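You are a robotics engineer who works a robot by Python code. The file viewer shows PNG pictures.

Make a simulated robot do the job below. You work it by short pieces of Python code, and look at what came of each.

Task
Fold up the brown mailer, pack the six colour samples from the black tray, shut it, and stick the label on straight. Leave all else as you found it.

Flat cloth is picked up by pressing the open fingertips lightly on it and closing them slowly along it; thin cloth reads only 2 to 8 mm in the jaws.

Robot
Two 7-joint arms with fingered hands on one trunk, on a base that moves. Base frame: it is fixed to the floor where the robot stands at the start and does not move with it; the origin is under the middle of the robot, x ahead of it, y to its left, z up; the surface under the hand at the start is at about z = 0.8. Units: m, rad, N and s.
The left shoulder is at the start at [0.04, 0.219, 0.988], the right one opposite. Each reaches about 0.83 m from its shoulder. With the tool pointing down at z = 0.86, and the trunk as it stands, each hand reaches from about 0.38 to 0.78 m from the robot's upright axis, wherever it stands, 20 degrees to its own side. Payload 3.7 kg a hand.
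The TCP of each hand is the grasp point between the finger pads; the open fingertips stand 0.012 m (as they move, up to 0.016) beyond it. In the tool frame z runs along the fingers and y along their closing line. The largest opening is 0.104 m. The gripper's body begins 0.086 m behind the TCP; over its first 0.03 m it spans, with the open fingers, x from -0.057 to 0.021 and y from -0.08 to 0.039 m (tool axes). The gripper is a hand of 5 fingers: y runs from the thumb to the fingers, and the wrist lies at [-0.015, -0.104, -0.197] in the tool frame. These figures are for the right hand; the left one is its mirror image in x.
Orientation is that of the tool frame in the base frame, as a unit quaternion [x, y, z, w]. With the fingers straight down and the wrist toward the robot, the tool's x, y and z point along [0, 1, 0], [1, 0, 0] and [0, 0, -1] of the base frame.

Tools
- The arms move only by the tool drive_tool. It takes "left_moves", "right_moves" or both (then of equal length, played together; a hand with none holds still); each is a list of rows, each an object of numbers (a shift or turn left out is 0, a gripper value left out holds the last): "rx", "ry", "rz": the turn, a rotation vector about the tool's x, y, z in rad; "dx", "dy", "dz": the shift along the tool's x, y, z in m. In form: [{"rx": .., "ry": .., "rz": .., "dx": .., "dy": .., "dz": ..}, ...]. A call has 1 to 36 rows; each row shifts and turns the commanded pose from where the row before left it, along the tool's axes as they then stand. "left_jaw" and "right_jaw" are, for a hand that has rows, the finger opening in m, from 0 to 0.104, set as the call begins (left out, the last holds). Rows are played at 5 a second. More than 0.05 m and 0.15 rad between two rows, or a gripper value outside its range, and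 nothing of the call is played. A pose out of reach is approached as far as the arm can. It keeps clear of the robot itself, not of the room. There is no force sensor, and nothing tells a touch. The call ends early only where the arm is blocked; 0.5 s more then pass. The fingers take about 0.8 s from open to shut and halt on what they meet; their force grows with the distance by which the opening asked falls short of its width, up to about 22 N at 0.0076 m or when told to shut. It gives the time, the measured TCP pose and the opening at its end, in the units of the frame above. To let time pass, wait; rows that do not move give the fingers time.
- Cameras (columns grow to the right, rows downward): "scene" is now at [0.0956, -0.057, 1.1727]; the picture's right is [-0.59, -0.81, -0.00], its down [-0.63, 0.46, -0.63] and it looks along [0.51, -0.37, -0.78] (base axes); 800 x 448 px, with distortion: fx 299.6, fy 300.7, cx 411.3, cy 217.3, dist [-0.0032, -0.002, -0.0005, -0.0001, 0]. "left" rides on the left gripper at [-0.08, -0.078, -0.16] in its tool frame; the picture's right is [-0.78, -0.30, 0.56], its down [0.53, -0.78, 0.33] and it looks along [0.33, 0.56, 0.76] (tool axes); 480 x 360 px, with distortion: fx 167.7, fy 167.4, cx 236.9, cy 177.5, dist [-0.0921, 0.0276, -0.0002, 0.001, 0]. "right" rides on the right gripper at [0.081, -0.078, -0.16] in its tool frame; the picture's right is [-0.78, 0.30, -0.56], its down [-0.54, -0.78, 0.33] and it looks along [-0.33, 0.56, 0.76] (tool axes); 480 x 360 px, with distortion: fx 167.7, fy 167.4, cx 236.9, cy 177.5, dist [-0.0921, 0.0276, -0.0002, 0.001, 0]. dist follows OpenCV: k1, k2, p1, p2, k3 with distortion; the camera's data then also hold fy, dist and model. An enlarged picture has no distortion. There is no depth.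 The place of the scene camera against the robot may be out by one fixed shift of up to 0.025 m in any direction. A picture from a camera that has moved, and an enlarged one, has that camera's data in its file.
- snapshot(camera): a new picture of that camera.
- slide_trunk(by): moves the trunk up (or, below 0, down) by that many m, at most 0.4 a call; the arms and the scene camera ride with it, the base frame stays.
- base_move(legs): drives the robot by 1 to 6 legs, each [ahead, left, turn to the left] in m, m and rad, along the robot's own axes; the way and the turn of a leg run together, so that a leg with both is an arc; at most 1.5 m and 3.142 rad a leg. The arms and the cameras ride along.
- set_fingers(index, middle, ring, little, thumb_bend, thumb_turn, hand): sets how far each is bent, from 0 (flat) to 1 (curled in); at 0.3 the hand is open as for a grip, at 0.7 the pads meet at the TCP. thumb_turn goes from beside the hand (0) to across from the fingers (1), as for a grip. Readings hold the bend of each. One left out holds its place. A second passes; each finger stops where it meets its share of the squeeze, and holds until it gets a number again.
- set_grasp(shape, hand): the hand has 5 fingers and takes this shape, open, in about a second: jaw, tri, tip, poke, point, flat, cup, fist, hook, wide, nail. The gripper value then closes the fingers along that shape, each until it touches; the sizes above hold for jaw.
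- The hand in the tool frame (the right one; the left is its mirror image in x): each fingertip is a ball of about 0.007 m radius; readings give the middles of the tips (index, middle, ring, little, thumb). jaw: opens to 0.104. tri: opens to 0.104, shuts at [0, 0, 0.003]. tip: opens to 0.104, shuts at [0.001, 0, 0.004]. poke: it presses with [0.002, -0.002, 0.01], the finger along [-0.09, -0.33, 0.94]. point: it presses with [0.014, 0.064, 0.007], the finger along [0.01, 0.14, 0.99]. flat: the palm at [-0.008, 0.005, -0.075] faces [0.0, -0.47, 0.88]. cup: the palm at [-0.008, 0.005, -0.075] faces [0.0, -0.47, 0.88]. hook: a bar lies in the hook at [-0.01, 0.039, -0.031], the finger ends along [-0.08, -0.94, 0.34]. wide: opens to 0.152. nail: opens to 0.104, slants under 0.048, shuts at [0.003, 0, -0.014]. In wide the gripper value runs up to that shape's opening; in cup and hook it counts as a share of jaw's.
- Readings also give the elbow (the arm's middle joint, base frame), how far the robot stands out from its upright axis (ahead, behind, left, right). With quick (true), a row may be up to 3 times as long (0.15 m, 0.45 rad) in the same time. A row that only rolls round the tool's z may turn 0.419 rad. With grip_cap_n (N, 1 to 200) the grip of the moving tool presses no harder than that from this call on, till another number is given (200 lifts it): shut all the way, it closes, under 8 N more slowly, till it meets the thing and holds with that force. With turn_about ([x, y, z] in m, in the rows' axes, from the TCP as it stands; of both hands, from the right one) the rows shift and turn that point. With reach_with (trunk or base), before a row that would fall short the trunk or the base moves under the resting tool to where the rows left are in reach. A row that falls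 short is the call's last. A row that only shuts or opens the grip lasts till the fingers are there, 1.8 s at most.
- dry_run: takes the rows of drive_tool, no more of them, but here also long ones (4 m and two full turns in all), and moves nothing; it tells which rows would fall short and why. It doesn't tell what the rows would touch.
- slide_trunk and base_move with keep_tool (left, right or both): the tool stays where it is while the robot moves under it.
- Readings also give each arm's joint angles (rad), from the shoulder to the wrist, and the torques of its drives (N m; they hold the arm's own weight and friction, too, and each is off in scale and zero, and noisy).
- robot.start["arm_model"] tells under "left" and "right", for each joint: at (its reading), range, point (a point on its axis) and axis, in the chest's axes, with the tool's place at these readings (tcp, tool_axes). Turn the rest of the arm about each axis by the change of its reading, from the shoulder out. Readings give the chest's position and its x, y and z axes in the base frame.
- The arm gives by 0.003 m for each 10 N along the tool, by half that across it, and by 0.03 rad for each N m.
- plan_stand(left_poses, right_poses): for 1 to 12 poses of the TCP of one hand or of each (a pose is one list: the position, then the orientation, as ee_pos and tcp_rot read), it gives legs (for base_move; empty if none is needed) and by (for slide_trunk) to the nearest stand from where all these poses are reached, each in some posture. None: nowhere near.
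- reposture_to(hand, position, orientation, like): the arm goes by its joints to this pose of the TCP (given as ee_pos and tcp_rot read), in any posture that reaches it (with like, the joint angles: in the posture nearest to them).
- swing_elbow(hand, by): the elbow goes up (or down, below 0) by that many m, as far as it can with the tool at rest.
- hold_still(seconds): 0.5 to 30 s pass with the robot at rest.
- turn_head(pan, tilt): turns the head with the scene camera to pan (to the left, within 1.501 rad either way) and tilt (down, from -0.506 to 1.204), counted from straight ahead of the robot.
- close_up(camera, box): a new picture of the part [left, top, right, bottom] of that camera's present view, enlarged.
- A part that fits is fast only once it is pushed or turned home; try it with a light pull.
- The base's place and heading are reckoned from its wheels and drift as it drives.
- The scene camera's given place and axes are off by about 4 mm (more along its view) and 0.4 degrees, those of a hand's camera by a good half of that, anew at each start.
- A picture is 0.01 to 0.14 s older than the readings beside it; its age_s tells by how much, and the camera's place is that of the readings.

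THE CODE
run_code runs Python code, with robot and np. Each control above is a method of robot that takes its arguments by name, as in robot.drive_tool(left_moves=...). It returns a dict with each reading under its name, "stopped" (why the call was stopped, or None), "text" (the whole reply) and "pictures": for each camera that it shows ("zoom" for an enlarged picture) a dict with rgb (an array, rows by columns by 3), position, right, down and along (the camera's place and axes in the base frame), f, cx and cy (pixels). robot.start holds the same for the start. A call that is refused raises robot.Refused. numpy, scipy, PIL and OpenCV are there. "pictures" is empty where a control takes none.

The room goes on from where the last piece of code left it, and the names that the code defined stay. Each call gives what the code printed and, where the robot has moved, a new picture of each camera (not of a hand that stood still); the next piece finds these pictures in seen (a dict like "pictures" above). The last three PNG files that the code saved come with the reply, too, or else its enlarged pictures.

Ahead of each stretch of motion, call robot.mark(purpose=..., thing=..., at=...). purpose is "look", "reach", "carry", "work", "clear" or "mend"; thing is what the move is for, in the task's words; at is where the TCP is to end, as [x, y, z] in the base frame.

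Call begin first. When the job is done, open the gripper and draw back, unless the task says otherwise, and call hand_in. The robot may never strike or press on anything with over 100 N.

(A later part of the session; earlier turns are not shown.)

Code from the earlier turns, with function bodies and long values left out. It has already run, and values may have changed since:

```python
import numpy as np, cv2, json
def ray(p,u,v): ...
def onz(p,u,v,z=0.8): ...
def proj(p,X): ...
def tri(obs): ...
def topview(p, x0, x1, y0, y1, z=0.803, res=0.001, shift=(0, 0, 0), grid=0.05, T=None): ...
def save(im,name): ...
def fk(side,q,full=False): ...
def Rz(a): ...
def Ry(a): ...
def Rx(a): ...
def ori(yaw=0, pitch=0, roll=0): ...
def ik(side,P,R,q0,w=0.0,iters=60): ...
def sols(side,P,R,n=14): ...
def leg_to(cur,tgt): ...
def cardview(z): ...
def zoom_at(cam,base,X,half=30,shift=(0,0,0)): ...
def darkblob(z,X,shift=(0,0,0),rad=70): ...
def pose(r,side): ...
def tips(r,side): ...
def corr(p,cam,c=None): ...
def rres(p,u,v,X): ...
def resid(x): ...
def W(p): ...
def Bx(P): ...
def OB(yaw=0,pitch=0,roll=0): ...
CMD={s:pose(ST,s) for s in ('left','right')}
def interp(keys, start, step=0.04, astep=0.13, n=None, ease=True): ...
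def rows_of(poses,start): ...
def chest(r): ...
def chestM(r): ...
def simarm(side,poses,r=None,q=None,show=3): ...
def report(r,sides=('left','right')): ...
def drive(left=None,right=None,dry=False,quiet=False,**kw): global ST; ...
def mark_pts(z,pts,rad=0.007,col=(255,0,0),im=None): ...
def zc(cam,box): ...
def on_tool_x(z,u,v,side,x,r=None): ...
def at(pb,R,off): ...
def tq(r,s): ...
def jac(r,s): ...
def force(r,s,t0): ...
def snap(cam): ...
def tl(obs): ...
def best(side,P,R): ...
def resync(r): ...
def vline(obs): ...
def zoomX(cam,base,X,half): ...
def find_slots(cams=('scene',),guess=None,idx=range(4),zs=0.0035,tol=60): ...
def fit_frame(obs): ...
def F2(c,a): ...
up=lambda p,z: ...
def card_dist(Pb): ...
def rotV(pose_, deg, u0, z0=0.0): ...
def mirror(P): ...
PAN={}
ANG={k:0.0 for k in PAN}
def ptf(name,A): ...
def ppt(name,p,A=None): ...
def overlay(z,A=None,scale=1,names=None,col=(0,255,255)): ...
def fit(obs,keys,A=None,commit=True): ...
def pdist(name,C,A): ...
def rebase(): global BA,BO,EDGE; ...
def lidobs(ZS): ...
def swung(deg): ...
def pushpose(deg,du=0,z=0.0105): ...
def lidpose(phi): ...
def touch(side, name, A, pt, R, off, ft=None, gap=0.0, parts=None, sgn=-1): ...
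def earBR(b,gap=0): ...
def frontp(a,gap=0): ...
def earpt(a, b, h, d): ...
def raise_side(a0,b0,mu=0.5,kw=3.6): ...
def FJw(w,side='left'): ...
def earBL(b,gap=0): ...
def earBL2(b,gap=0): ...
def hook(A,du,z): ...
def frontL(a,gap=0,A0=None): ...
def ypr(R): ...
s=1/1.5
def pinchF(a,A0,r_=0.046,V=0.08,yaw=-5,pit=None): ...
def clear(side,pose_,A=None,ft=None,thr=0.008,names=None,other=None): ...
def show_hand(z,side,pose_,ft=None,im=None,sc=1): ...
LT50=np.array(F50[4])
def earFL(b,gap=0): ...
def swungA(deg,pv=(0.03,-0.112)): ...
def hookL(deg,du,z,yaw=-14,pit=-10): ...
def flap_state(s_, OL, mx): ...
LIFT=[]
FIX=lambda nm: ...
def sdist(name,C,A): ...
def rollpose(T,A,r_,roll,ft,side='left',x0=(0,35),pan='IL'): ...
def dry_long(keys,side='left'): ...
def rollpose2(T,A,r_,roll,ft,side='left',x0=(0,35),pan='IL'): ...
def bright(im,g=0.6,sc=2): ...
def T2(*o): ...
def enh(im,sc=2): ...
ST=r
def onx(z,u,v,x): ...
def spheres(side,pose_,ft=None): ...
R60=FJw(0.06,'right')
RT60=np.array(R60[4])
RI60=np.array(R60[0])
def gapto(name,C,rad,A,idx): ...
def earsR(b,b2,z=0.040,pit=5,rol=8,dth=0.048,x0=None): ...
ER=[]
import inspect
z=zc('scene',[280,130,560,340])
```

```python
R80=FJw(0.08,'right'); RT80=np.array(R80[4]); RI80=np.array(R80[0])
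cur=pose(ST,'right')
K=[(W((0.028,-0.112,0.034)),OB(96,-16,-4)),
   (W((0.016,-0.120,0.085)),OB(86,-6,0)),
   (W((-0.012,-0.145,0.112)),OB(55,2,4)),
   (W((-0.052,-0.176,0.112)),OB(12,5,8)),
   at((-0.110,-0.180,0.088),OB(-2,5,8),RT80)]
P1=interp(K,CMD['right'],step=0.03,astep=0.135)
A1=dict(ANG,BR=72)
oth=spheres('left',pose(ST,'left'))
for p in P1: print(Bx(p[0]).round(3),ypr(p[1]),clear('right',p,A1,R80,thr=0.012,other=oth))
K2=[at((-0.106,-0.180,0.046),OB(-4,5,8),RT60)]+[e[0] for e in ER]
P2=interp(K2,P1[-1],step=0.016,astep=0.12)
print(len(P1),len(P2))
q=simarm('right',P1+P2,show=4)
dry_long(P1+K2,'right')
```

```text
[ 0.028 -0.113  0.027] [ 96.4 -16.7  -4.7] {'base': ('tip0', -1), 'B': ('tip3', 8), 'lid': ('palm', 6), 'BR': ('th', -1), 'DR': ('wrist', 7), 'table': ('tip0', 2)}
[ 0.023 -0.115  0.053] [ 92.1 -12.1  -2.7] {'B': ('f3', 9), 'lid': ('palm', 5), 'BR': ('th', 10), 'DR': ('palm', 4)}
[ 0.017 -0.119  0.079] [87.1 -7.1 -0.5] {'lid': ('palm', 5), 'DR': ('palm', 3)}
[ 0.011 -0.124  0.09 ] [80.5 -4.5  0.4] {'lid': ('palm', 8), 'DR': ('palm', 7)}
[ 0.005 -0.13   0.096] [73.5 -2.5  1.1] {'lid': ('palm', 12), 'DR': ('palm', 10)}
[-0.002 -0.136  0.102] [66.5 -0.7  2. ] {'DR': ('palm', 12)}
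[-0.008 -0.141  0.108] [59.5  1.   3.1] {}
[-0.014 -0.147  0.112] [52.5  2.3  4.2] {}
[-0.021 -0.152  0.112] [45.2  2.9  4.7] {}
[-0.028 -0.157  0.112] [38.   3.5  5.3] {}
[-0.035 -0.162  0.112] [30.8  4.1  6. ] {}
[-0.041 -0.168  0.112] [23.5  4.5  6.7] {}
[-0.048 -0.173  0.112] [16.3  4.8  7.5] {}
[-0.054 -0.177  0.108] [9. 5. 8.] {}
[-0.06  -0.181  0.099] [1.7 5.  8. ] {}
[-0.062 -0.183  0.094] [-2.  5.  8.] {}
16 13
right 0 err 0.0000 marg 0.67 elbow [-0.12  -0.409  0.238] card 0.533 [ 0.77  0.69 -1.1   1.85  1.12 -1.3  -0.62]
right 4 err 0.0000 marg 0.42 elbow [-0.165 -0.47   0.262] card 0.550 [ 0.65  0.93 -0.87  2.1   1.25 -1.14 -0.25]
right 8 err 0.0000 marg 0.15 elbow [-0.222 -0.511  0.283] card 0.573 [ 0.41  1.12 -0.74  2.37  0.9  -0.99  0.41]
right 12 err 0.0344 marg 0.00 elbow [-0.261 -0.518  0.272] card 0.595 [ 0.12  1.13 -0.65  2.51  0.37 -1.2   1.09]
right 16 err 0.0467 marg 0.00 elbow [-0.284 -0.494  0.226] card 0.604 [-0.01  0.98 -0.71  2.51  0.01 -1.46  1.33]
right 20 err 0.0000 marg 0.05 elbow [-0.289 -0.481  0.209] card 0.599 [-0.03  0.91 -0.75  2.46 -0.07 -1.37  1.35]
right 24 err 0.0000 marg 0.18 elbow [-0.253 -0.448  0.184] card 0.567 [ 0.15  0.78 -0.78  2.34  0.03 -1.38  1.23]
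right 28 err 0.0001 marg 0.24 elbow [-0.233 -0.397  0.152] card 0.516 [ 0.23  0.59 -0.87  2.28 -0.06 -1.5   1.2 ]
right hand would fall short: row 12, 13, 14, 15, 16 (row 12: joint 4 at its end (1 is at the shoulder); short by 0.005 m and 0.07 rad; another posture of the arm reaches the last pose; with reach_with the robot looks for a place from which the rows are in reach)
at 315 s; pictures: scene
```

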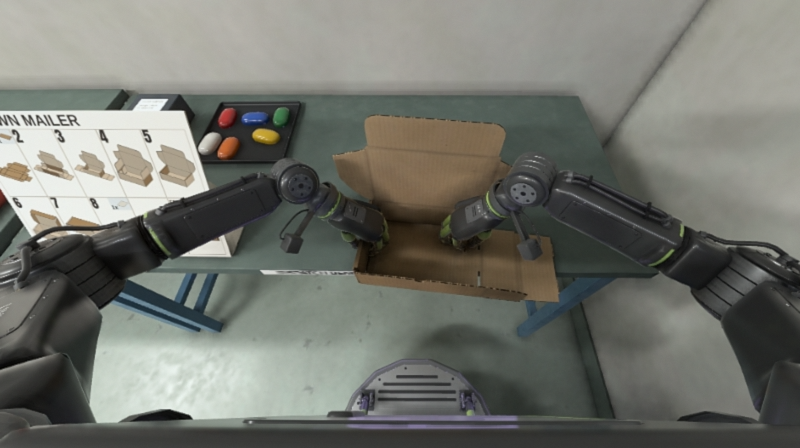

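```python
c,Am=chestM(ST)
def armpts(side,q): 
    return Bx(ik.__globals__['fk'](side,q)[2]@Am.T+c) if False else None
q=np.array(ST['right_joint angles']); p,R=pose(ST,'right')
q,e,m,pts=ik('right',Am.T@(p-c),Am.T@R,q); print(Bx(pts@Am.T+c).round(3))
print([j['range'] for j in robot.start['arm_model']['right']['joints']] if 'joints' in robot.start['arm_model']['right'] else robot.start['arm_model']['right'])
```

```text
[[-0.331 -0.172  0.414]
 [-0.324 -0.24   0.414]
 [-0.266 -0.295  0.361]
 [-0.12  -0.408  0.237]
 [-0.063 -0.331  0.232]
 [ 0.025 -0.153  0.246]
 [ 0.028 -0.133  0.194]]
{'at': [0.60406, 1.36502, 0.19618, 2.27905, -1.63101, 1.82003, -2.46615], 'range': [[-1.15192, 2.96706], [-0.40143, 2.56563], [-2.56563, 2.56563], [0.03491, 2.51327], [-2.86234, 2.86234], [-2.00713, 2.00713], [-3.00197, 3.00197]], 'point': [[0.0392, -0.1485, 0.0009], [0.0392, -0.217, 0.0011], [0.0503, -0.3102, -0.0147], [0.09, -0.5284, -0.0372], [0.1435, -0.4868, 0.0305], [0.2341, -0.3658, 0.1601], [0.2672, -0.3659, 0.1162]], 'axis': [[0.0, -1.0, 0.0022], [-0.8226, -0.0012, -0.5686], [0.1161, -0.9793, -0.1659], [-0.7063, -0.1989, 0.6794], [0.4548, 0.6079, 0.6508], [-0.4989, 0.7792, -0.3792], [0.6027, -0.0025, -0.798]], 'slides': [False, False, False, False, False, False, False], 'tcp': [0.3387, -0.3514, -0.0371], 'tool_axes': [[0.0, 1.0, -0.0031], [1.0, 0.0, 0.0011], [0.0011, -0.0031, -1.0]]}
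at 315 s; pictures: none, as the robot has not moved
```

```python
K=[(W((0.027,-0.112,0.034)),OB(96,-16,-4)),
   (W((0.014,-0.122,0.085)),OB(84,-6,0)),
   (W((-0.004,-0.160,0.096)),OB(66,0,6)),
   (W((-0.030,-0.200,0.072)),OB(38,3,12)),
   at((-0.098,-0.222,0.044),OB(12,3,14),RT80)]
P1=interp(K,CMD['right'],step=0.03,astep=0.135)
for p in P1: print(Bx(p[0]).round(3),ypr(p[1]),clear('right',p,A1,R80,thr=0.012,other=oth))
K2=[at((-0.100,-0.190,0.040),OB(0,4,12),RT60)]+[e[0] for e in ER]
P2=interp(K2,P1[-1],step=0.016,astep=0.12)
for p in P2[:4]: print(Bx(p[0]).round(3),ypr(p[1]),clear('right',p,A1,R60,thr=0.012,other=oth))
print(len(P1),len(P2))
q=simarm('right',P1+P2,show=3)
dry_long(P1+K2,'right')
```

```text
[ 0.027 -0.113  0.027] [ 96.4 -16.7  -4.7] {'base': ('tip0', 0), 'B': ('tip3', 8), 'lid': ('palm', 7), 'BR': ('th', -1), 'DR': ('wrist', 8), 'table': ('tip0', 3)}
[ 0.022 -0.116  0.052] [ 91.6 -12.3  -2.8] {'B': ('f3', 9), 'lid': ('palm', 6), 'BR': ('th', 10), 'DR': ('palm', 6)}
[ 0.016 -0.12   0.076] [86.  -7.7 -0.8] {'lid': ('palm', 6), 'DR': ('palm', 5)}
[ 0.01  -0.131  0.088] [79.7 -4.4  1.2] {'lid': ('palm', 7), 'DR': ('palm', 5)}
[ 0.003 -0.145  0.092] [73.1 -2.2  3.4] {'lid': ('f3', 12), 'DR': ('palm', 5)}
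[-0.004 -0.159  0.096] [66.5 -0.1  5.8] {'DR': ('palm', 3)}
[-0.01  -0.169  0.09 ] [59.4  1.   7.3] {'BR': ('tip2', 9), 'DR': ('palm', 5)}
[-0.017 -0.18   0.084] [52.3  1.8  8.8] {'BR': ('tip1', 8)}
[-0.023 -0.19   0.078] [45.1  2.5 10.3] {'BR': ('tip0', 12)}
[-0.03  -0.2    0.072] [38.  3. 12.] {}
[-0.036 -0.204  0.065] [30.6  3.1 12.6] {}
[-0.042 -0.208  0.059] [23.2  3.1 13.1] {}
[-0.048 -0.211  0.052] [15.7  3.1 13.7] {}
[-0.051 -0.213  0.049] [12.  3. 14.] {}
[-0.054 -0.208  0.048] [ 8.9  3.2 13.5] {'FR': ('tip4', 8)}
[-0.06  -0.196  0.046] [ 2.8  3.7 12.5] {'FR': ('tip4', 6)}
[-0.058 -0.186  0.045] [-2.3  4.5  9.7] {'FR': ('tip4', 4)}
[-0.045 -0.182  0.046] [-4.7  5.   8. ] {'FR': ('tip4', -9)}
14 12
right 0 err 0.0000 marg 0.66 elbow [-0.12  -0.409  0.238] card 0.533 [ 0.77  0.69 -1.1   1.85  1.12 -1.3  -0.62]
right 3 err 0.0000 marg 0.49 elbow [-0.155 -0.46   0.259] card 0.550 [ 0.69  0.89 -0.9   2.02  1.31 -1.19 -0.39]
right 6 err 0.0000 marg 0.35 elbow [-0.214 -0.511  0.289] card 0.589 [ 0.47  1.13 -0.78  2.16  1.29 -0.93 -0.1 ]
right 9 err 0.0001 marg 0.24 elbow [-0.26  -0.539  0.327] card 0.618 [ 0.18  1.32 -0.71  2.27  0.96 -0.64  0.43]
right 12 err 0.0001 marg 0.12 elbow [-0.29  -0.54   0.315] card 0.629 [-0.15  1.29 -0.56  2.39  0.33 -0.74  1.16]
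right 15 err 0.0000 marg 0.04 elbow [-0.313 -0.514  0.254] card 0.614 [-0.22  1.07 -0.56  2.47  0.06 -1.07  1.31]
right 18 err 0.0000 marg 0.09 elbow [-0.299 -0.462  0.188] card 0.598 [-0.07  0.81 -0.64  2.43 -0.05 -1.38  1.25]
right 21 err 0.0000 marg 0.18 elbow [-0.268 -0.436  0.17 ] card 0.567 [ 0.08  0.72 -0.69  2.34  0.02 -1.38  1.14]
right 24 err 0.0000 marg 0.23 elbow [-0.252 -0.39   0.143] card 0.524 [ 0.15  0.56 -0.78  2.28 -0.08 -1.49  1.13]
right 25 err 0.0001 marg 0.24 elbow [-0.249 -0.385  0.141] card 0.516 [ 0.16  0.54 -0.8   2.28 -0.08 -1.5   1.12]
every row is in reach
at 315 s; pictures: scene
```

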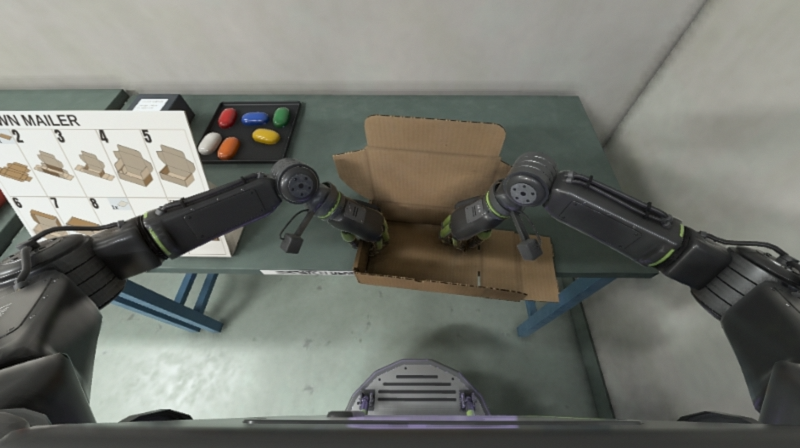

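```python
K=[(W((0.026,-0.112,0.034)),OB(96,-16,-4)),
   (W((0.011,-0.122,0.085)),OB(84,-6,0)),
   (W((-0.008,-0.160,0.097)),OB(66,0,6)),
   (W((-0.032,-0.200,0.073)),OB(38,3,12)),
   at((-0.098,-0.222,0.044),OB(12,3,14),RT80)]
P1=interp(K,CMD['right'],step=0.03,astep=0.135)
robot.mark(purpose='reach',thing='front-right ear of the mailer',at=P1[-1][0].tolist())
r=drive(left=[CMD['left']],right=P1,right_jaw=0.08,grip_cap_n=200)
z=zc('scene',[280,130,560,340]); save(overlay(z,dict(ANG,BR=72),1.5),'a.png')
save(np.hstack([bright(snap('left')['rgb'],0.7,1.5),bright(snap('right')['rgb'],0.7,1.5)]),'c.png')
```

```text
t 318.7
left tcp [-0.002   0.1219  0.0152] meas-cmd mm [-0.2 -1.8  5.7] rot [-0.009 -0.011 -0.007] w 0.0057 elbow [-0.2    0.417  0.263] q [ 0.87  0.77 -1.27  1.73  1.52 -1.03 -0.92]
   tips [[-0.008, 0.1142, 0.0117], [0.0101, 0.1129, 0.0118], [0.026, 0.1121, 0.0173], [0.041, 0.1135, 0.028], [-0.0024, 0.1331, 0.0137]]
right tcp [-0.0509 -0.2152  0.0482] meas-cmd mm [ 0.1 -2.  -0.5] rot [-0.003 -0.001  0.002] w 0.0781 elbow [-0.3   -0.541  0.302] q [-0.22  1.24 -0.5   2.41  0.26 -0.81  1.21]
   tips [[-0.0054, -0.1997, 0.048], [-0.0027, -0.2151, 0.0443], [0.0013, -0.2308, 0.043], [0.0048, -0.249, 0.0539], [-0.0982, -0.2244, 0.0429]]
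at 319 s; pictures: scene, right, left, a.png, c.png
```

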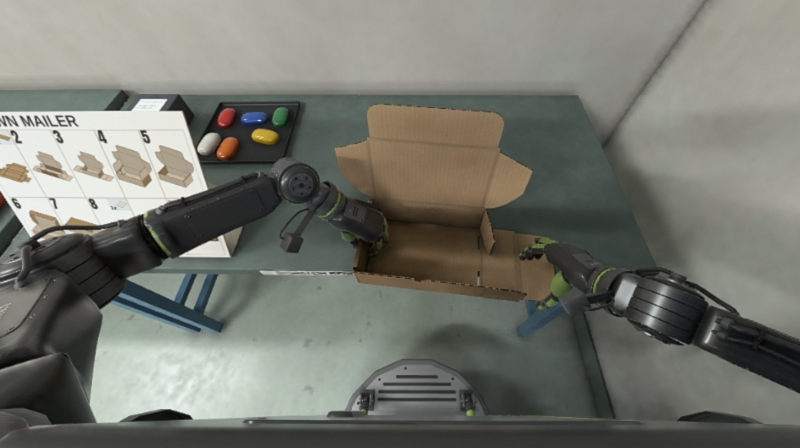

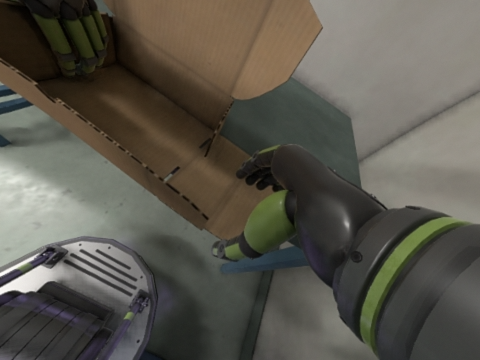

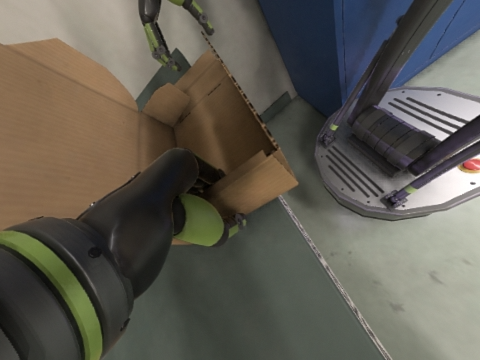

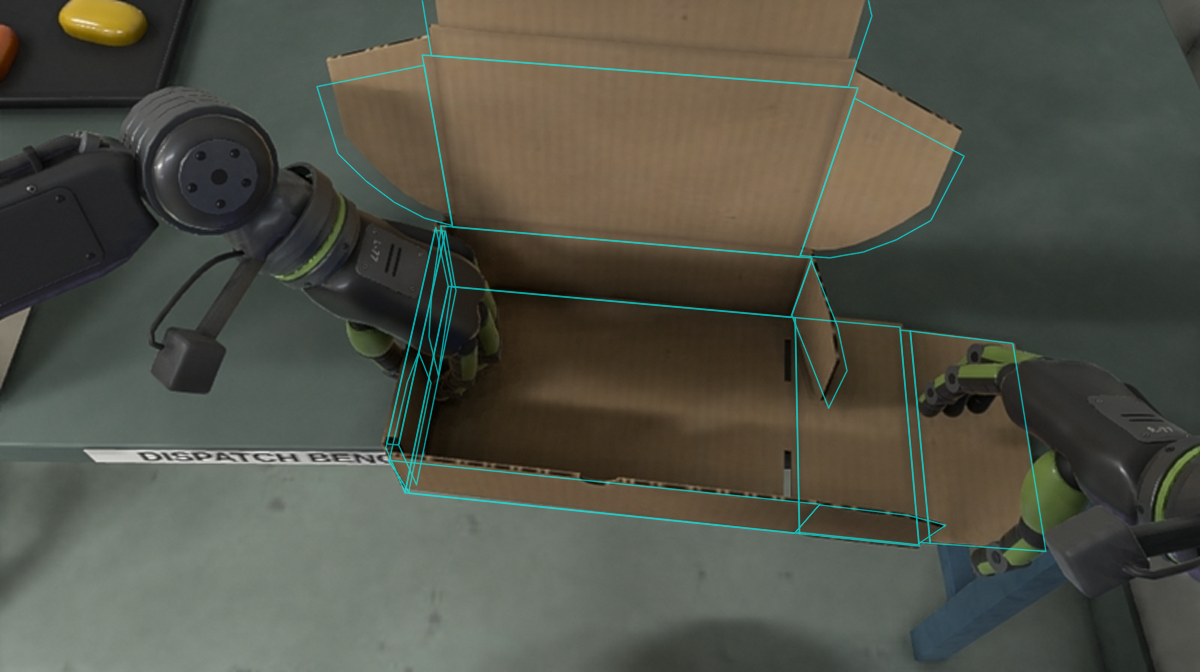

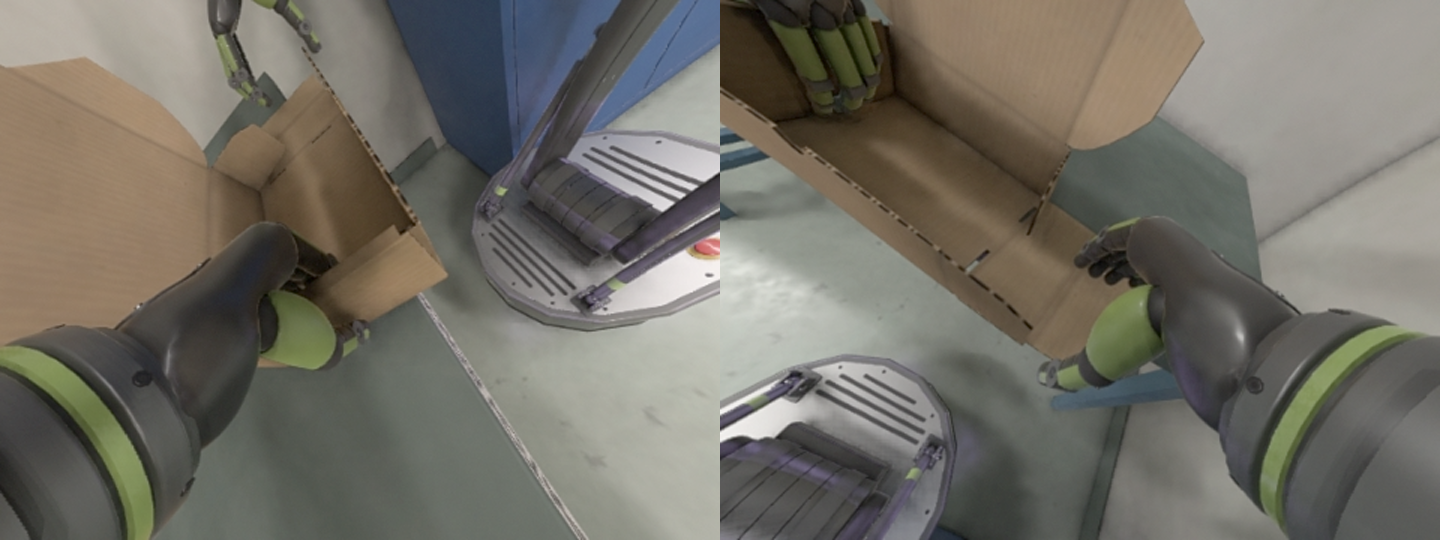

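```python
obs=[(z,327*s,58*s,'DL',(0.277,0.179)),(z,962*s,128*s,'DR',(0.277,-0.179)),(z,432*s,26*s,'lid',(0.3065,0.115)),(z,857*s,60*s,'lid',(0.3065,-0.115)),
     (z,811*s,259*s,'B',(0.1525,-0.123)),(z,838*s,363*s,'BR',(0.134,-0.198)),(z,825*s,400*s,'BR',(0.082,-0.198)),
     (z,1046*s,550*s,'IR',(-0.074,-0.278)),(z,798*s,533*s,'base',(-0.079,-0.126)),(z,409*s,491*s,'base',(-0.079,0.126)),(z,1014*s,343*s,'IR',(0.074,-0.278))]
A=fit(obs,['lid','B','BR','DL','DR','x','y','yaw'],dict(ANG,BR=75),commit=False)
z2=zc('scene',[430,190,570,320]); save(overlay(z2,A,1.5),'a.png')
```

```text
{'lid': -4.0, 'B': 86.2, 'BR': 75.6, 'DL': -2.7, 'DR': 12.6, 'x': 0.0009, 'y': -0.0007, 'yaw': -0.1} res mm [1.  0.2 0.6 0.7 4.1 2.2 3.8 0.  1.2 2.2 0.6]
at 319 s; pictures: a.png
```

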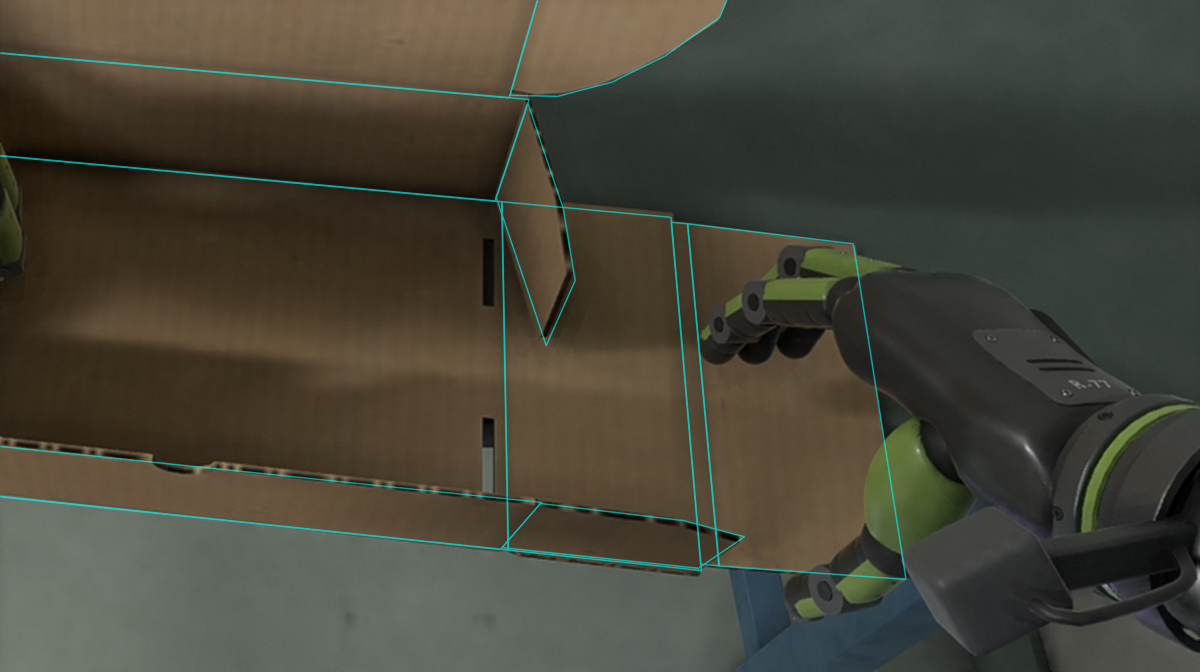

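```python
ANG.update({k:A[k] for k in ('lid','B','BR','DL','DR')})
K2=[at((-0.100,-0.190,0.040),OB(0,4,12),RT60)]+[e[0] for e in ER]
P2=interp(K2,CMD['right'],step=0.016,astep=0.12)
robot.mark(purpose='work',thing='right ears of the mailer',at=P2[-1][0].tolist())
r=drive(right=P2,right_jaw=0.06)
A=dict(ANG,FR=133,BR=133)
z=zc('scene',[370,170,570,320]); save(overlay(z,A,1.5),'a.png')
zl=snap('left'); zr=snap('right')
save(np.hstack([bright(zl['rgb'],0.7,1.5),bright(zr['rgb'],0.7,1.5)]),'c.png')
```

```text
STOPPED stopped in row 3 (right hand): the arm was blocked; the commanded pose is now the measured one
clock: 319.6
left_ee_pos: [0.236, -0.1267, 0.8157]
left_tcp_rot: [0.993, -0.114, 0.005, -0.02]
left_gripper_width: 0.0053
left_shape: jaw
left_bend: [0.7, 0.69, 0.7, 0.71, 0.67, 1.0]
left_fingertips: [[-0.0051, 0.0077, 0.0039], [0.0121, 0.0091, 0.0031], [0.028, 0.0097, -0.0022], [0.0432, 0.0072, -0.013], [-0.0006, -0.01, 0.0018]]
left_joint angles: [0.873, 0.766, -1.269, 1.73, 1.522, -1.031, -0.91
right tcp [-0.0526 -0.2086  0.0479] meas-cmd mm [ -53.4 -109.9    2.4] rot [0.095 0.04  0.205] w 0.0616 elbow [-0.308 -0.535  0.285] q [-0.23  1.19 -0.51  2.44  0.21 -0.89  1.24]
   tips [[-0.017, -0.1967, 0.0479], [-0.0115, -0.2124, 0.043], [-0.0106, -0.2283, 0.0436], [-0.0062, -0.246, 0.051], [-0.0907, -0.2142, 0.0427]]
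at 320 s; pictures: scene, right, a.png, c.png
```

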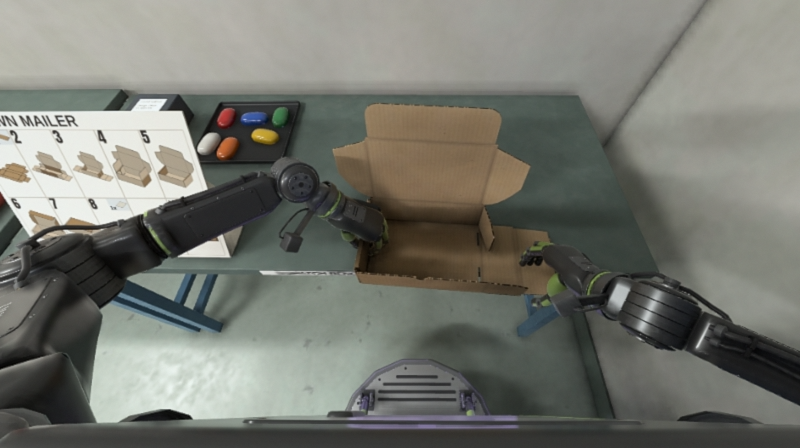

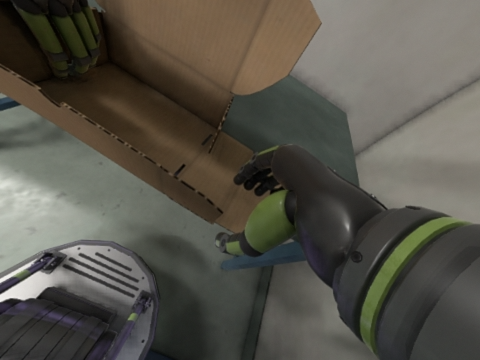

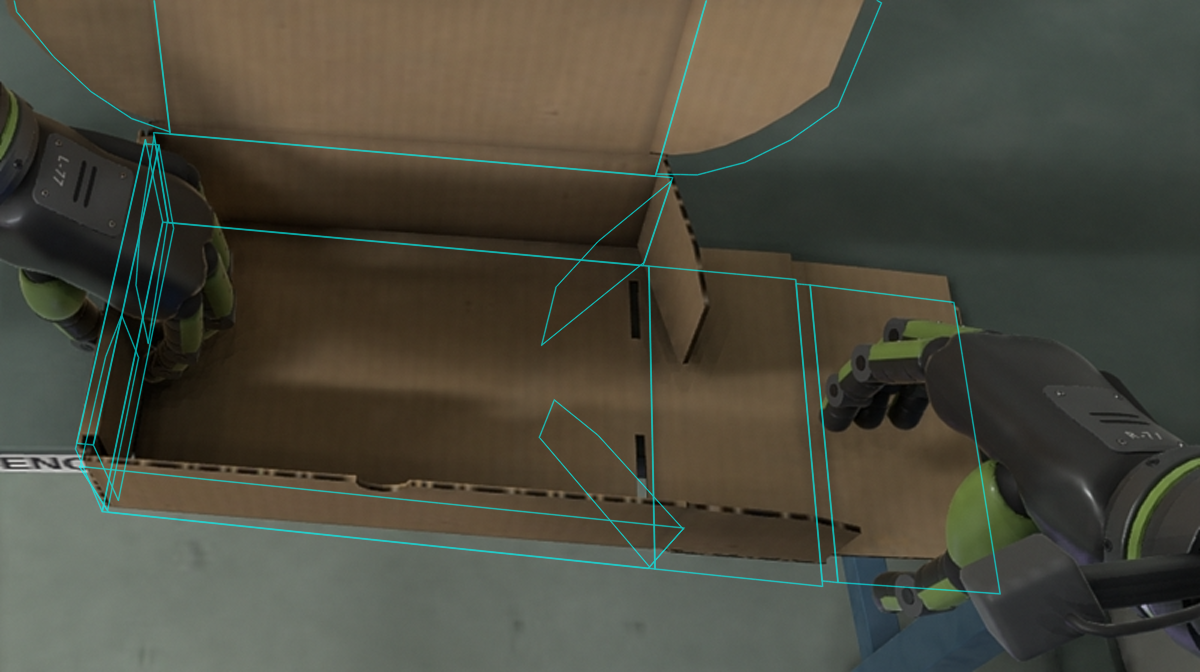

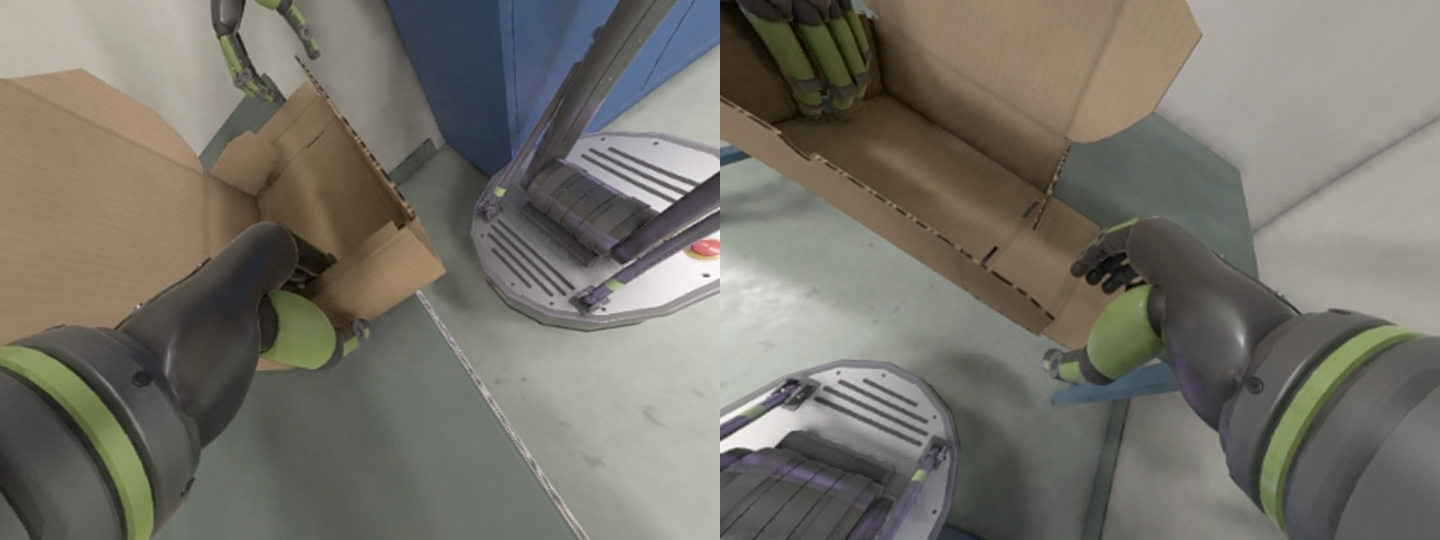

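```python
print(r['text'])
report(r)
z=zc('scene',[470,240,590,330]); im=overlay(z,ANG,1.5); im=show_hand(z,'right',pose(r,'right'),r['right_fingertips'],im,1.5); save(im,'a.png')
zr=zc('right',[150,150,310,270]); save(bright(zr['rgb'],0.7,2),'b.png')
zl=zc('left',[130,0,290,120]); save(bright(zl['rgb'],0.7,2),'c.png')
```

```text
clock: 319.6
left_ee_pos: [0.236, -0.1267, 0.8157]
left_tcp_rot: [0.993, -0.114, 0.005, -0.02]
left_gripper_width: 0.0053
left_shape: jaw
left_bend: [0.7, 0.69, 0.7, 0.71, 0.67, 1.0]
left_fingertips: [[-0.0051, 0.0077, 0.0039], [0.0121, 0.0091, 0.0031], [0.028, 0.0097, -0.0022], [0.0432, 0.0072, -0.013], [-0.0006, -0.01, 0.0018]]
left_joint angles: [0.873, 0.766, -1.269, 1.73, 1.522, -1.031, -0.918]
left_joint torques: [11.15, 4.21, 5.88, 3.8, 0.25, 0.64, 0.05]
left_elbow: [0.1079, 0.2044, 1.0635]
right_ee_pos: [0.1131, -0.4382, 0.8479]
right_tcp_rot: [0.723, 0.68, 0.104, -0.062]
right_gripper_width: 0.0616
right_shape: jaw
right_bend: [0.47, 0.45, 0.46, 0.47, 0.47, 0.99]
right_fingertips: [[0.0056, 0.037, 0.0033], [-0.0115, 0.0397, 0.0044], [-0.0268, 0.0382, 0.0], [-0.0427, 0.0401, -0.0114], [-0.0004, -0.0387, 0.0032]]
right_joint angles: [-0.229, 1.192, -0.508, 2.436, 0.213, -0.888, 1.236]
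right_joint torques: [6.23, 7.12, 4.64, 3.03, -0.45, 0.31, -0.02]
right_elbow: [-0.2082, -0.6999, 1.0855]
right joints allow a turn about the tool's z of: [1.047, -0.524]
trunk travel left (down, up): [-0.451, 0.021]
robot x, y, heading: [-0.1706, -0.1866, -0.117]
stands out: [0.474, 0.306, 0.498, 0.586]
chest position: [-0.1706, -0.1908, 1.2135]
chest axes: [[0.9927, -0.1202, -0.0011], [0.1202, 0.9927, 0.0004], [0.001, -0.0006, 1.0]]
head pan, tilt: [0.0, 0.998]
stopped in row 3 (right hand): the arm was blocked; the commanded pose is now the measured one
left tcp [-0.0019  0.1224  0.0157] meas-cmd mm [-0.1 -1.3  6.2] rot [-0.011 -0.005 -0.011] w 0.0053 elbow [-0.2    0.417  0.263] q [ 0.87  0.77 -1.27  1.73  1.52 -1.03 -0.92]
   tips [[-0.007, 0.1149, 0.0115], [0.0101, 0.1134, 0.0123], [0.026, 0.1125, 0.0177], [0.0412, 0.1145, 0.0286], [-0.0025, 0.1325, 0.0143]]
right tcp [-0.0526 -0.2086  0.0479] meas-cmd mm [0. 0. 0.] rot [-0. -0. -0.] w 0.0616 elbow [-0.308 -0.535  0.285] q [-0.23  1.19 -0.51  2.44  0.21 -0.89  1.24]
   tips [[-0.017, -0.1967, 0.0479], [-0.0115, -0.2124, 0.043], [-0.0106, -0.2283, 0.0436], [-0.0062, -0.246, 0.051], [-0.0907, -0.2142, 0.0427]]
at 320 s; pictures: a.png, b.png, c.png
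```

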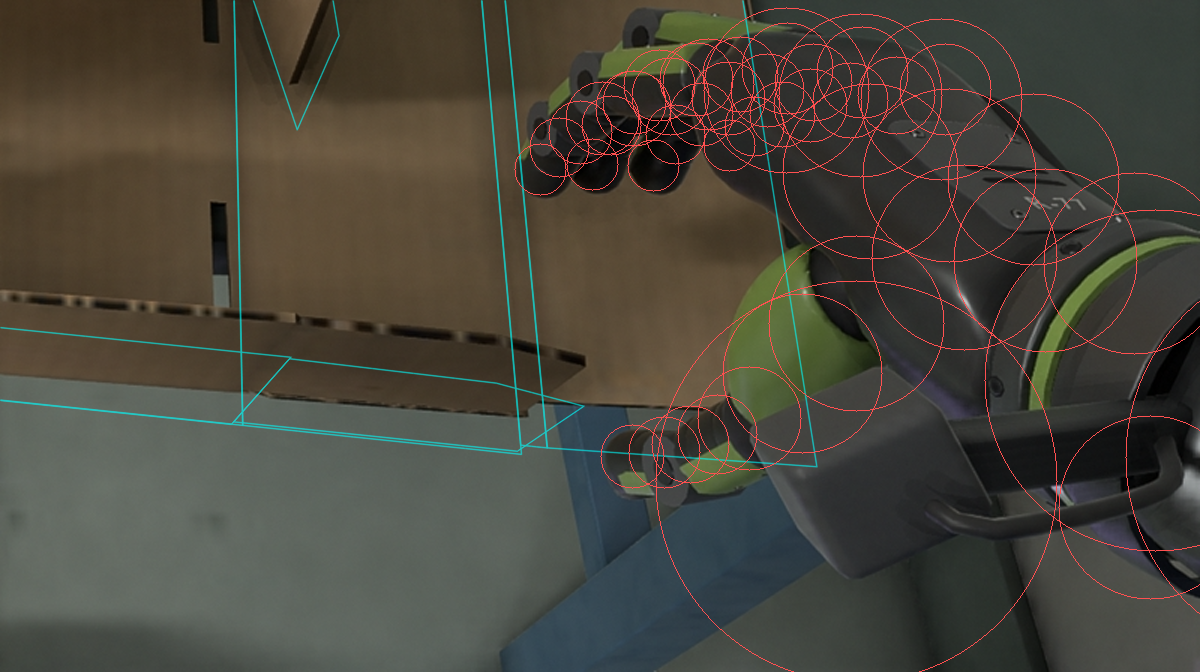

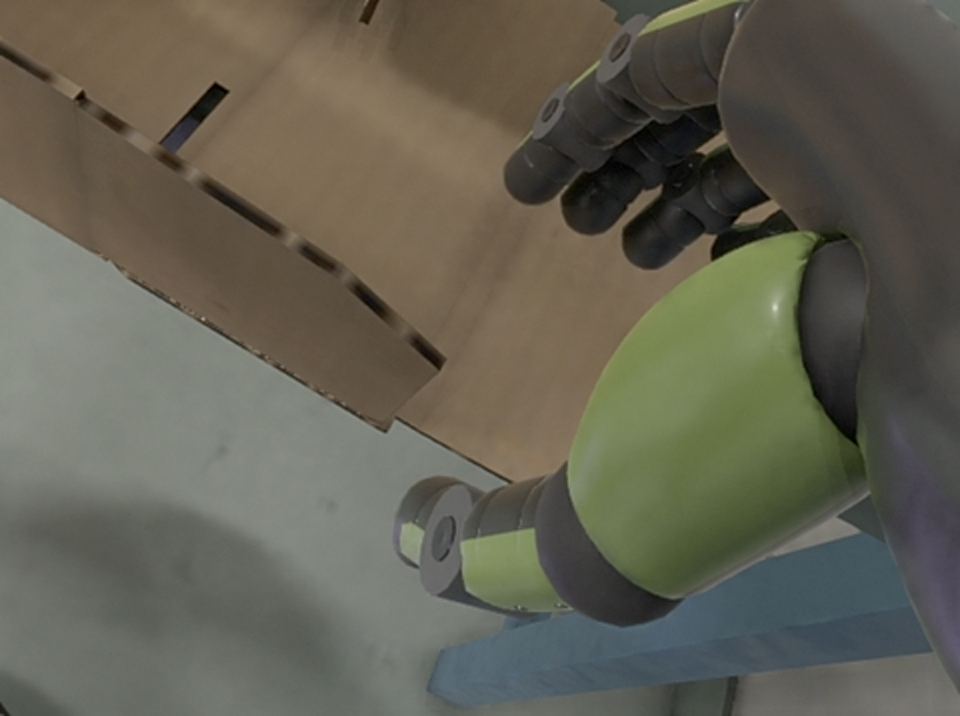

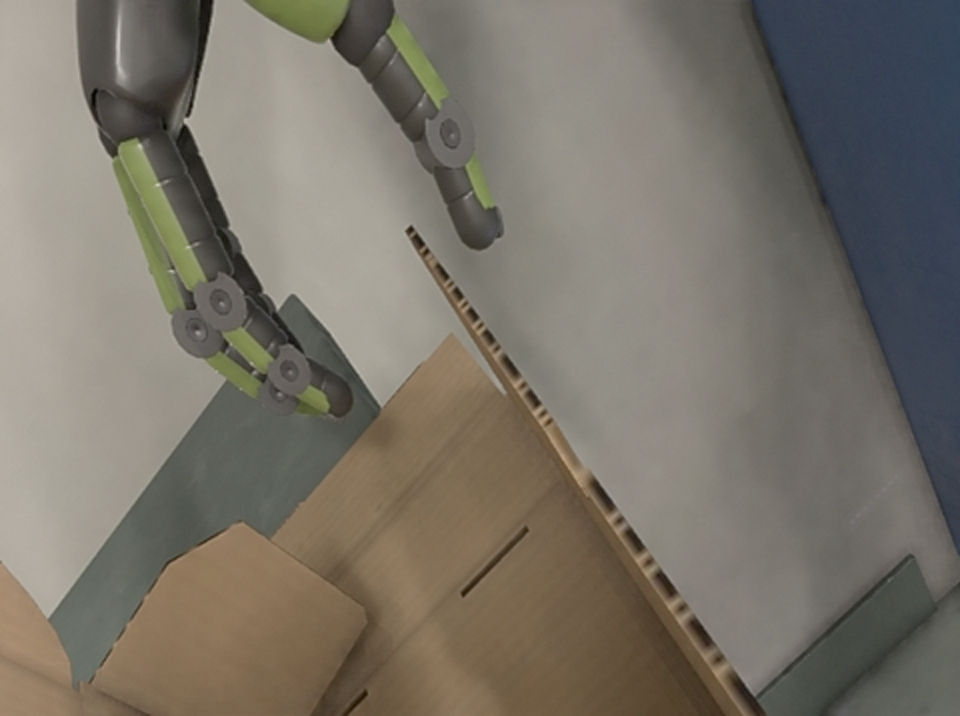

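```python
S=snap('scene'); 
z=zc('scene',[520,240,800,400]); save(bright(z['rgb'],0.7,1.5),'a.png')
zl=snap('left'); z2=zc('left',[230,0,480,190]); save(bright(z2['rgb'],0.7,2),'b.png')
print(S['position'], z['rgb'].shape)
```

```text
[-0.0661 -0.1891  1.397 ] (448, 800, 3)
at 320 s; pictures: a.png, b.png
```

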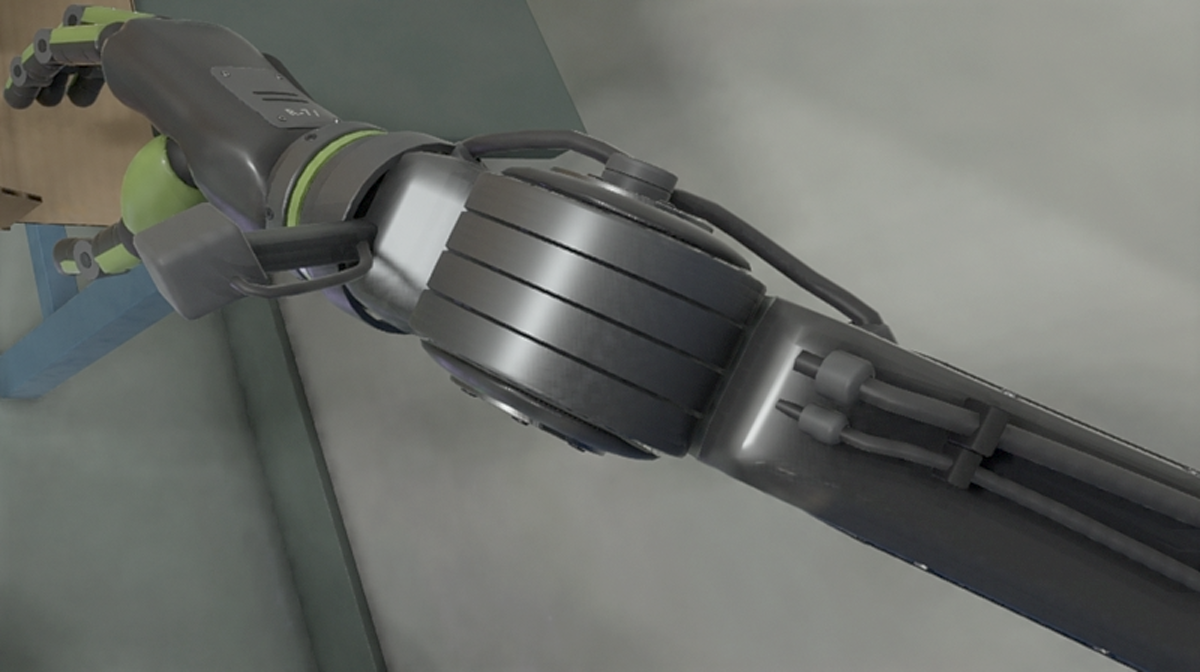

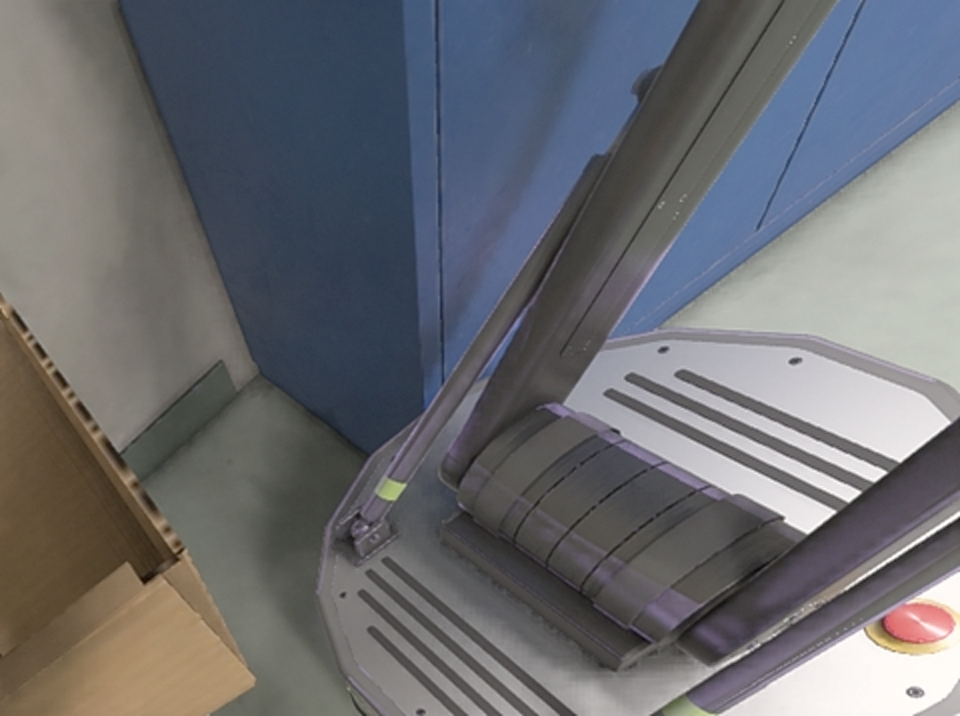

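```python
pa=[onz(z2,u/2,v/2,0) for u,v in [(260,378),(367,455),(660,328),(958,100),(140,480),(238,390)]]
for p in pa: print(np.round(p,3),Bx(p).round(3))
z=zc('scene',[520,240,800,400])
for u,v in [(235,400),(315,670)]: p=onz(z,u/1.5,v/1.5,0); print('skirt',np.round(p,3),Bx(p).round(3))
d1=ray(z2,404/2,0); d2=ray(z2,422/2,400/2); print(z2['position'],d1,d2)
print('elbow',ST['right_elbow'])
```

```text
[-0.284 -0.889  0.   ] [-0.34  -0.737 -0.8  ]
[-0.252 -0.595  0.   ] [-0.374 -0.442 -0.8  ]
[-0.582 -0.413 -0.   ] [-0.736 -0.338 -0.8  ]
[-0.938 -0.373  0.   ] [-1.092 -0.378 -0.8  ]
[ 0.009 -0.938 -0.   ] [-0.043 -0.719 -0.8  ]
[-0.245 -0.91   0.   ] [-0.297 -0.748 -0.8  ]
skirt [ 0.115 -0.933  0.   ] [ 0.059 -0.691 -0.8  ]
skirt [-0.129 -0.909 -0.   ] [-0.185 -0.722 -0.8  ]
[ 0.1683 -0.039   0.9754] (array([ 0.1683, -0.039 ,  0.9754]), array([-0.6146, -0.6286, -0.4766])) (array([ 0.1683, -0.039 ,  0.9754]), array([-0.431 , -0.4478, -0.7834]))
elbow [-0.2082, -0.6999, 1.0855]
at 320 s; pictures: 450_zoom.png
```

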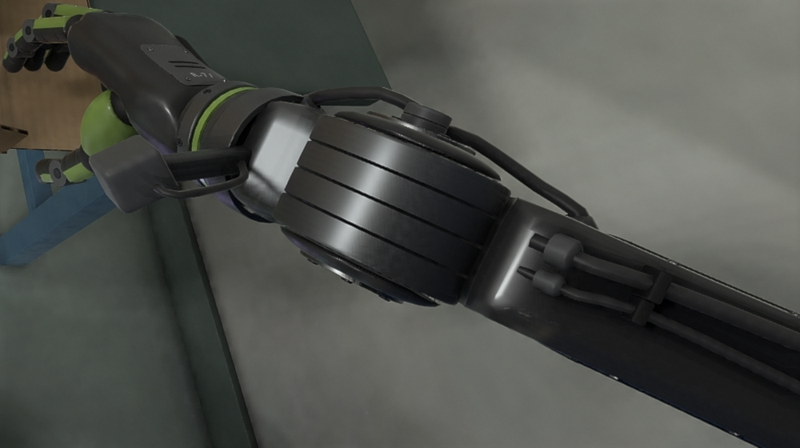

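```python
CABC=np.array([-0.236,-0.453]); CABA=np.radians(-6.4)
def cab_dist(Pb):
    d=(np.atleast_2d(W(Pb))[:,:2]-CABC)@np.array([[np.cos(CABA),-np.sin(CABA)],[np.sin(CABA),np.cos(CABA)]])
    return np.where((d[:,0]<0)&(d[:,1]<0),np.maximum(d[:,0],d[:,1]),np.hypot(np.maximum(d[:,0],0),np.maximum(d[:,1],0)))
print(cab_dist(Bx(ST['right_elbow'])))
z=zc('scene',[340,190,570,320]); save(overlay(z,ANG,1.5),'a.png')
def isposes(v):
    try: return isinstance(v,list) and len(v)>1 and (np.shape(v[0][0])==(3,) and np.shape(v[0][1])==(3,3))
    except Exception: return False
def isposesA(v):
    try: return isinstance(v,list) and len(v)>1 and (np.shape(v[0][0][0])==(3,) and np.shape(v[0][0][1])==(3,3))
    except Exception: return False
for k,v in list(globals().items()):
    if isposes(v): print(k,len(v),Bx(v[0][0]).round(3),ypr(v[0][1]),'->',Bx(v[-1][0]).round(3),ypr(v[-1][1]))
    elif isposesA(v): print(k,'A',len(v),Bx(v[0][0][0]).round(3),ypr(v[0][0][1]),'->',Bx(v[-1][0][0]).round(3),ypr(v[-1][0][1]))
```

```text
[0.0551]
P1 14 [ 0.027 -0.113  0.027] [ 96.4 -16.7  -4.7] -> [-0.051 -0.213  0.049] [12.  3. 14.]
P2 12 [-0.054 -0.208  0.048] [ 8.9  3.2 13.5] -> [ 0.001 -0.099  0.046] [-1.7  5.   8. ]
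Lp 10 [0.024 0.255 0.033] [-16.7 -10.    0. ] -> [-0.16   0.034  0.001] [-26.7  36.    0. ]
Rp 3 [ 0.03  -0.112  0.021] [ 97.3 -18.2  -6. ] -> [ 0.029 -0.114  0.017] [ 97.3 -18.2  -6. ]
Ld 7 [0.127 0.106 0.008] [-17.2   1.    0. ] -> [0.052 0.073 0.008] [-17.2   1.    0. ]
Rb 13 [-0.006 -0.173  0.057] [108.7  13.4   0.5] -> [ 0.205 -0.136  0.025] [ 77.1  29.2 -17. ]
Rq 3 [ 0.03  -0.11   0.023] [ 97.3 -18.2  -6. ] -> [ 0.029 -0.114  0.017] [ 97.3 -18.2  -6. ]
Lq 5 [-0.005  0.13   0.022] [-89.   18.   11.3] -> [-0.004  0.116  0.017] [-89.6  -3.    0. ]
ps 5 [-0.025  0.034  0.049] [-42.3  -4.2   0.3] -> [-0.041  0.085  0.039] [-55.5 -25.    0. ]
K 5 [ 0.026 -0.112  0.034] [ 96. -16.  -4.] -> [-0.051 -0.213  0.049] [12.  3. 14.]
E A 7 [-0.05   0.152  0.042] [-70.5   4.    0. ] -> [-0.015  0.056  0.04 ] [-86.5  -0.    0. ]
LIFT A 9 [-0.064  0.257  0.008] [  3.7  50.  -18. ] -> [-0.053  0.134  0.087] [ 7.7 44.  -6. ]
Lc 10 [-0.059  0.105  0.08 ] [10.7 45.1  7. ] -> [-0.049  0.085  0.06 ] [-17.9  16.   14. ]
La 10 [0.019 0.257 0.024] [-7.4 -6.4 -0.3] -> [-0.068  0.257  0.002] [  3.7  50.  -18. ]
Lb 13 [-0.064  0.257  0.01 ] [  3.7  50.  -18.1] -> [-0.053  0.134  0.087] [ 7.7 44.  -6. ]
ROLL A 5 [-0.057  0.104  0.08 ] [ 8.9 45.2  7. ] -> [-0.049  0.085  0.06 ] [-17.9  16.   14. ]
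SW 5 [-0.047  0.093  0.062] [-28.6  13.   14. ] -> [-0.016  0.123  0.066] [-86.6   8.    0. ]
Ls 10 [-0.048  0.088  0.061] [-21.9  14.9  14.1] -> [-0.016  0.123  0.066] [-86.6   8.    0. ]
ER A 7 [-0.054 -0.182  0.046] [-4.  5.  8.] -> [ 0.001 -0.099  0.046] [-1.7  5.   8. ]
K2 8 [-0.062 -0.191  0.045] [-0.  4. 12.] -> [ 0.001 -0.099  0.046] [-1.7  5.   8. ]
at 320 s; pictures: a.png
```

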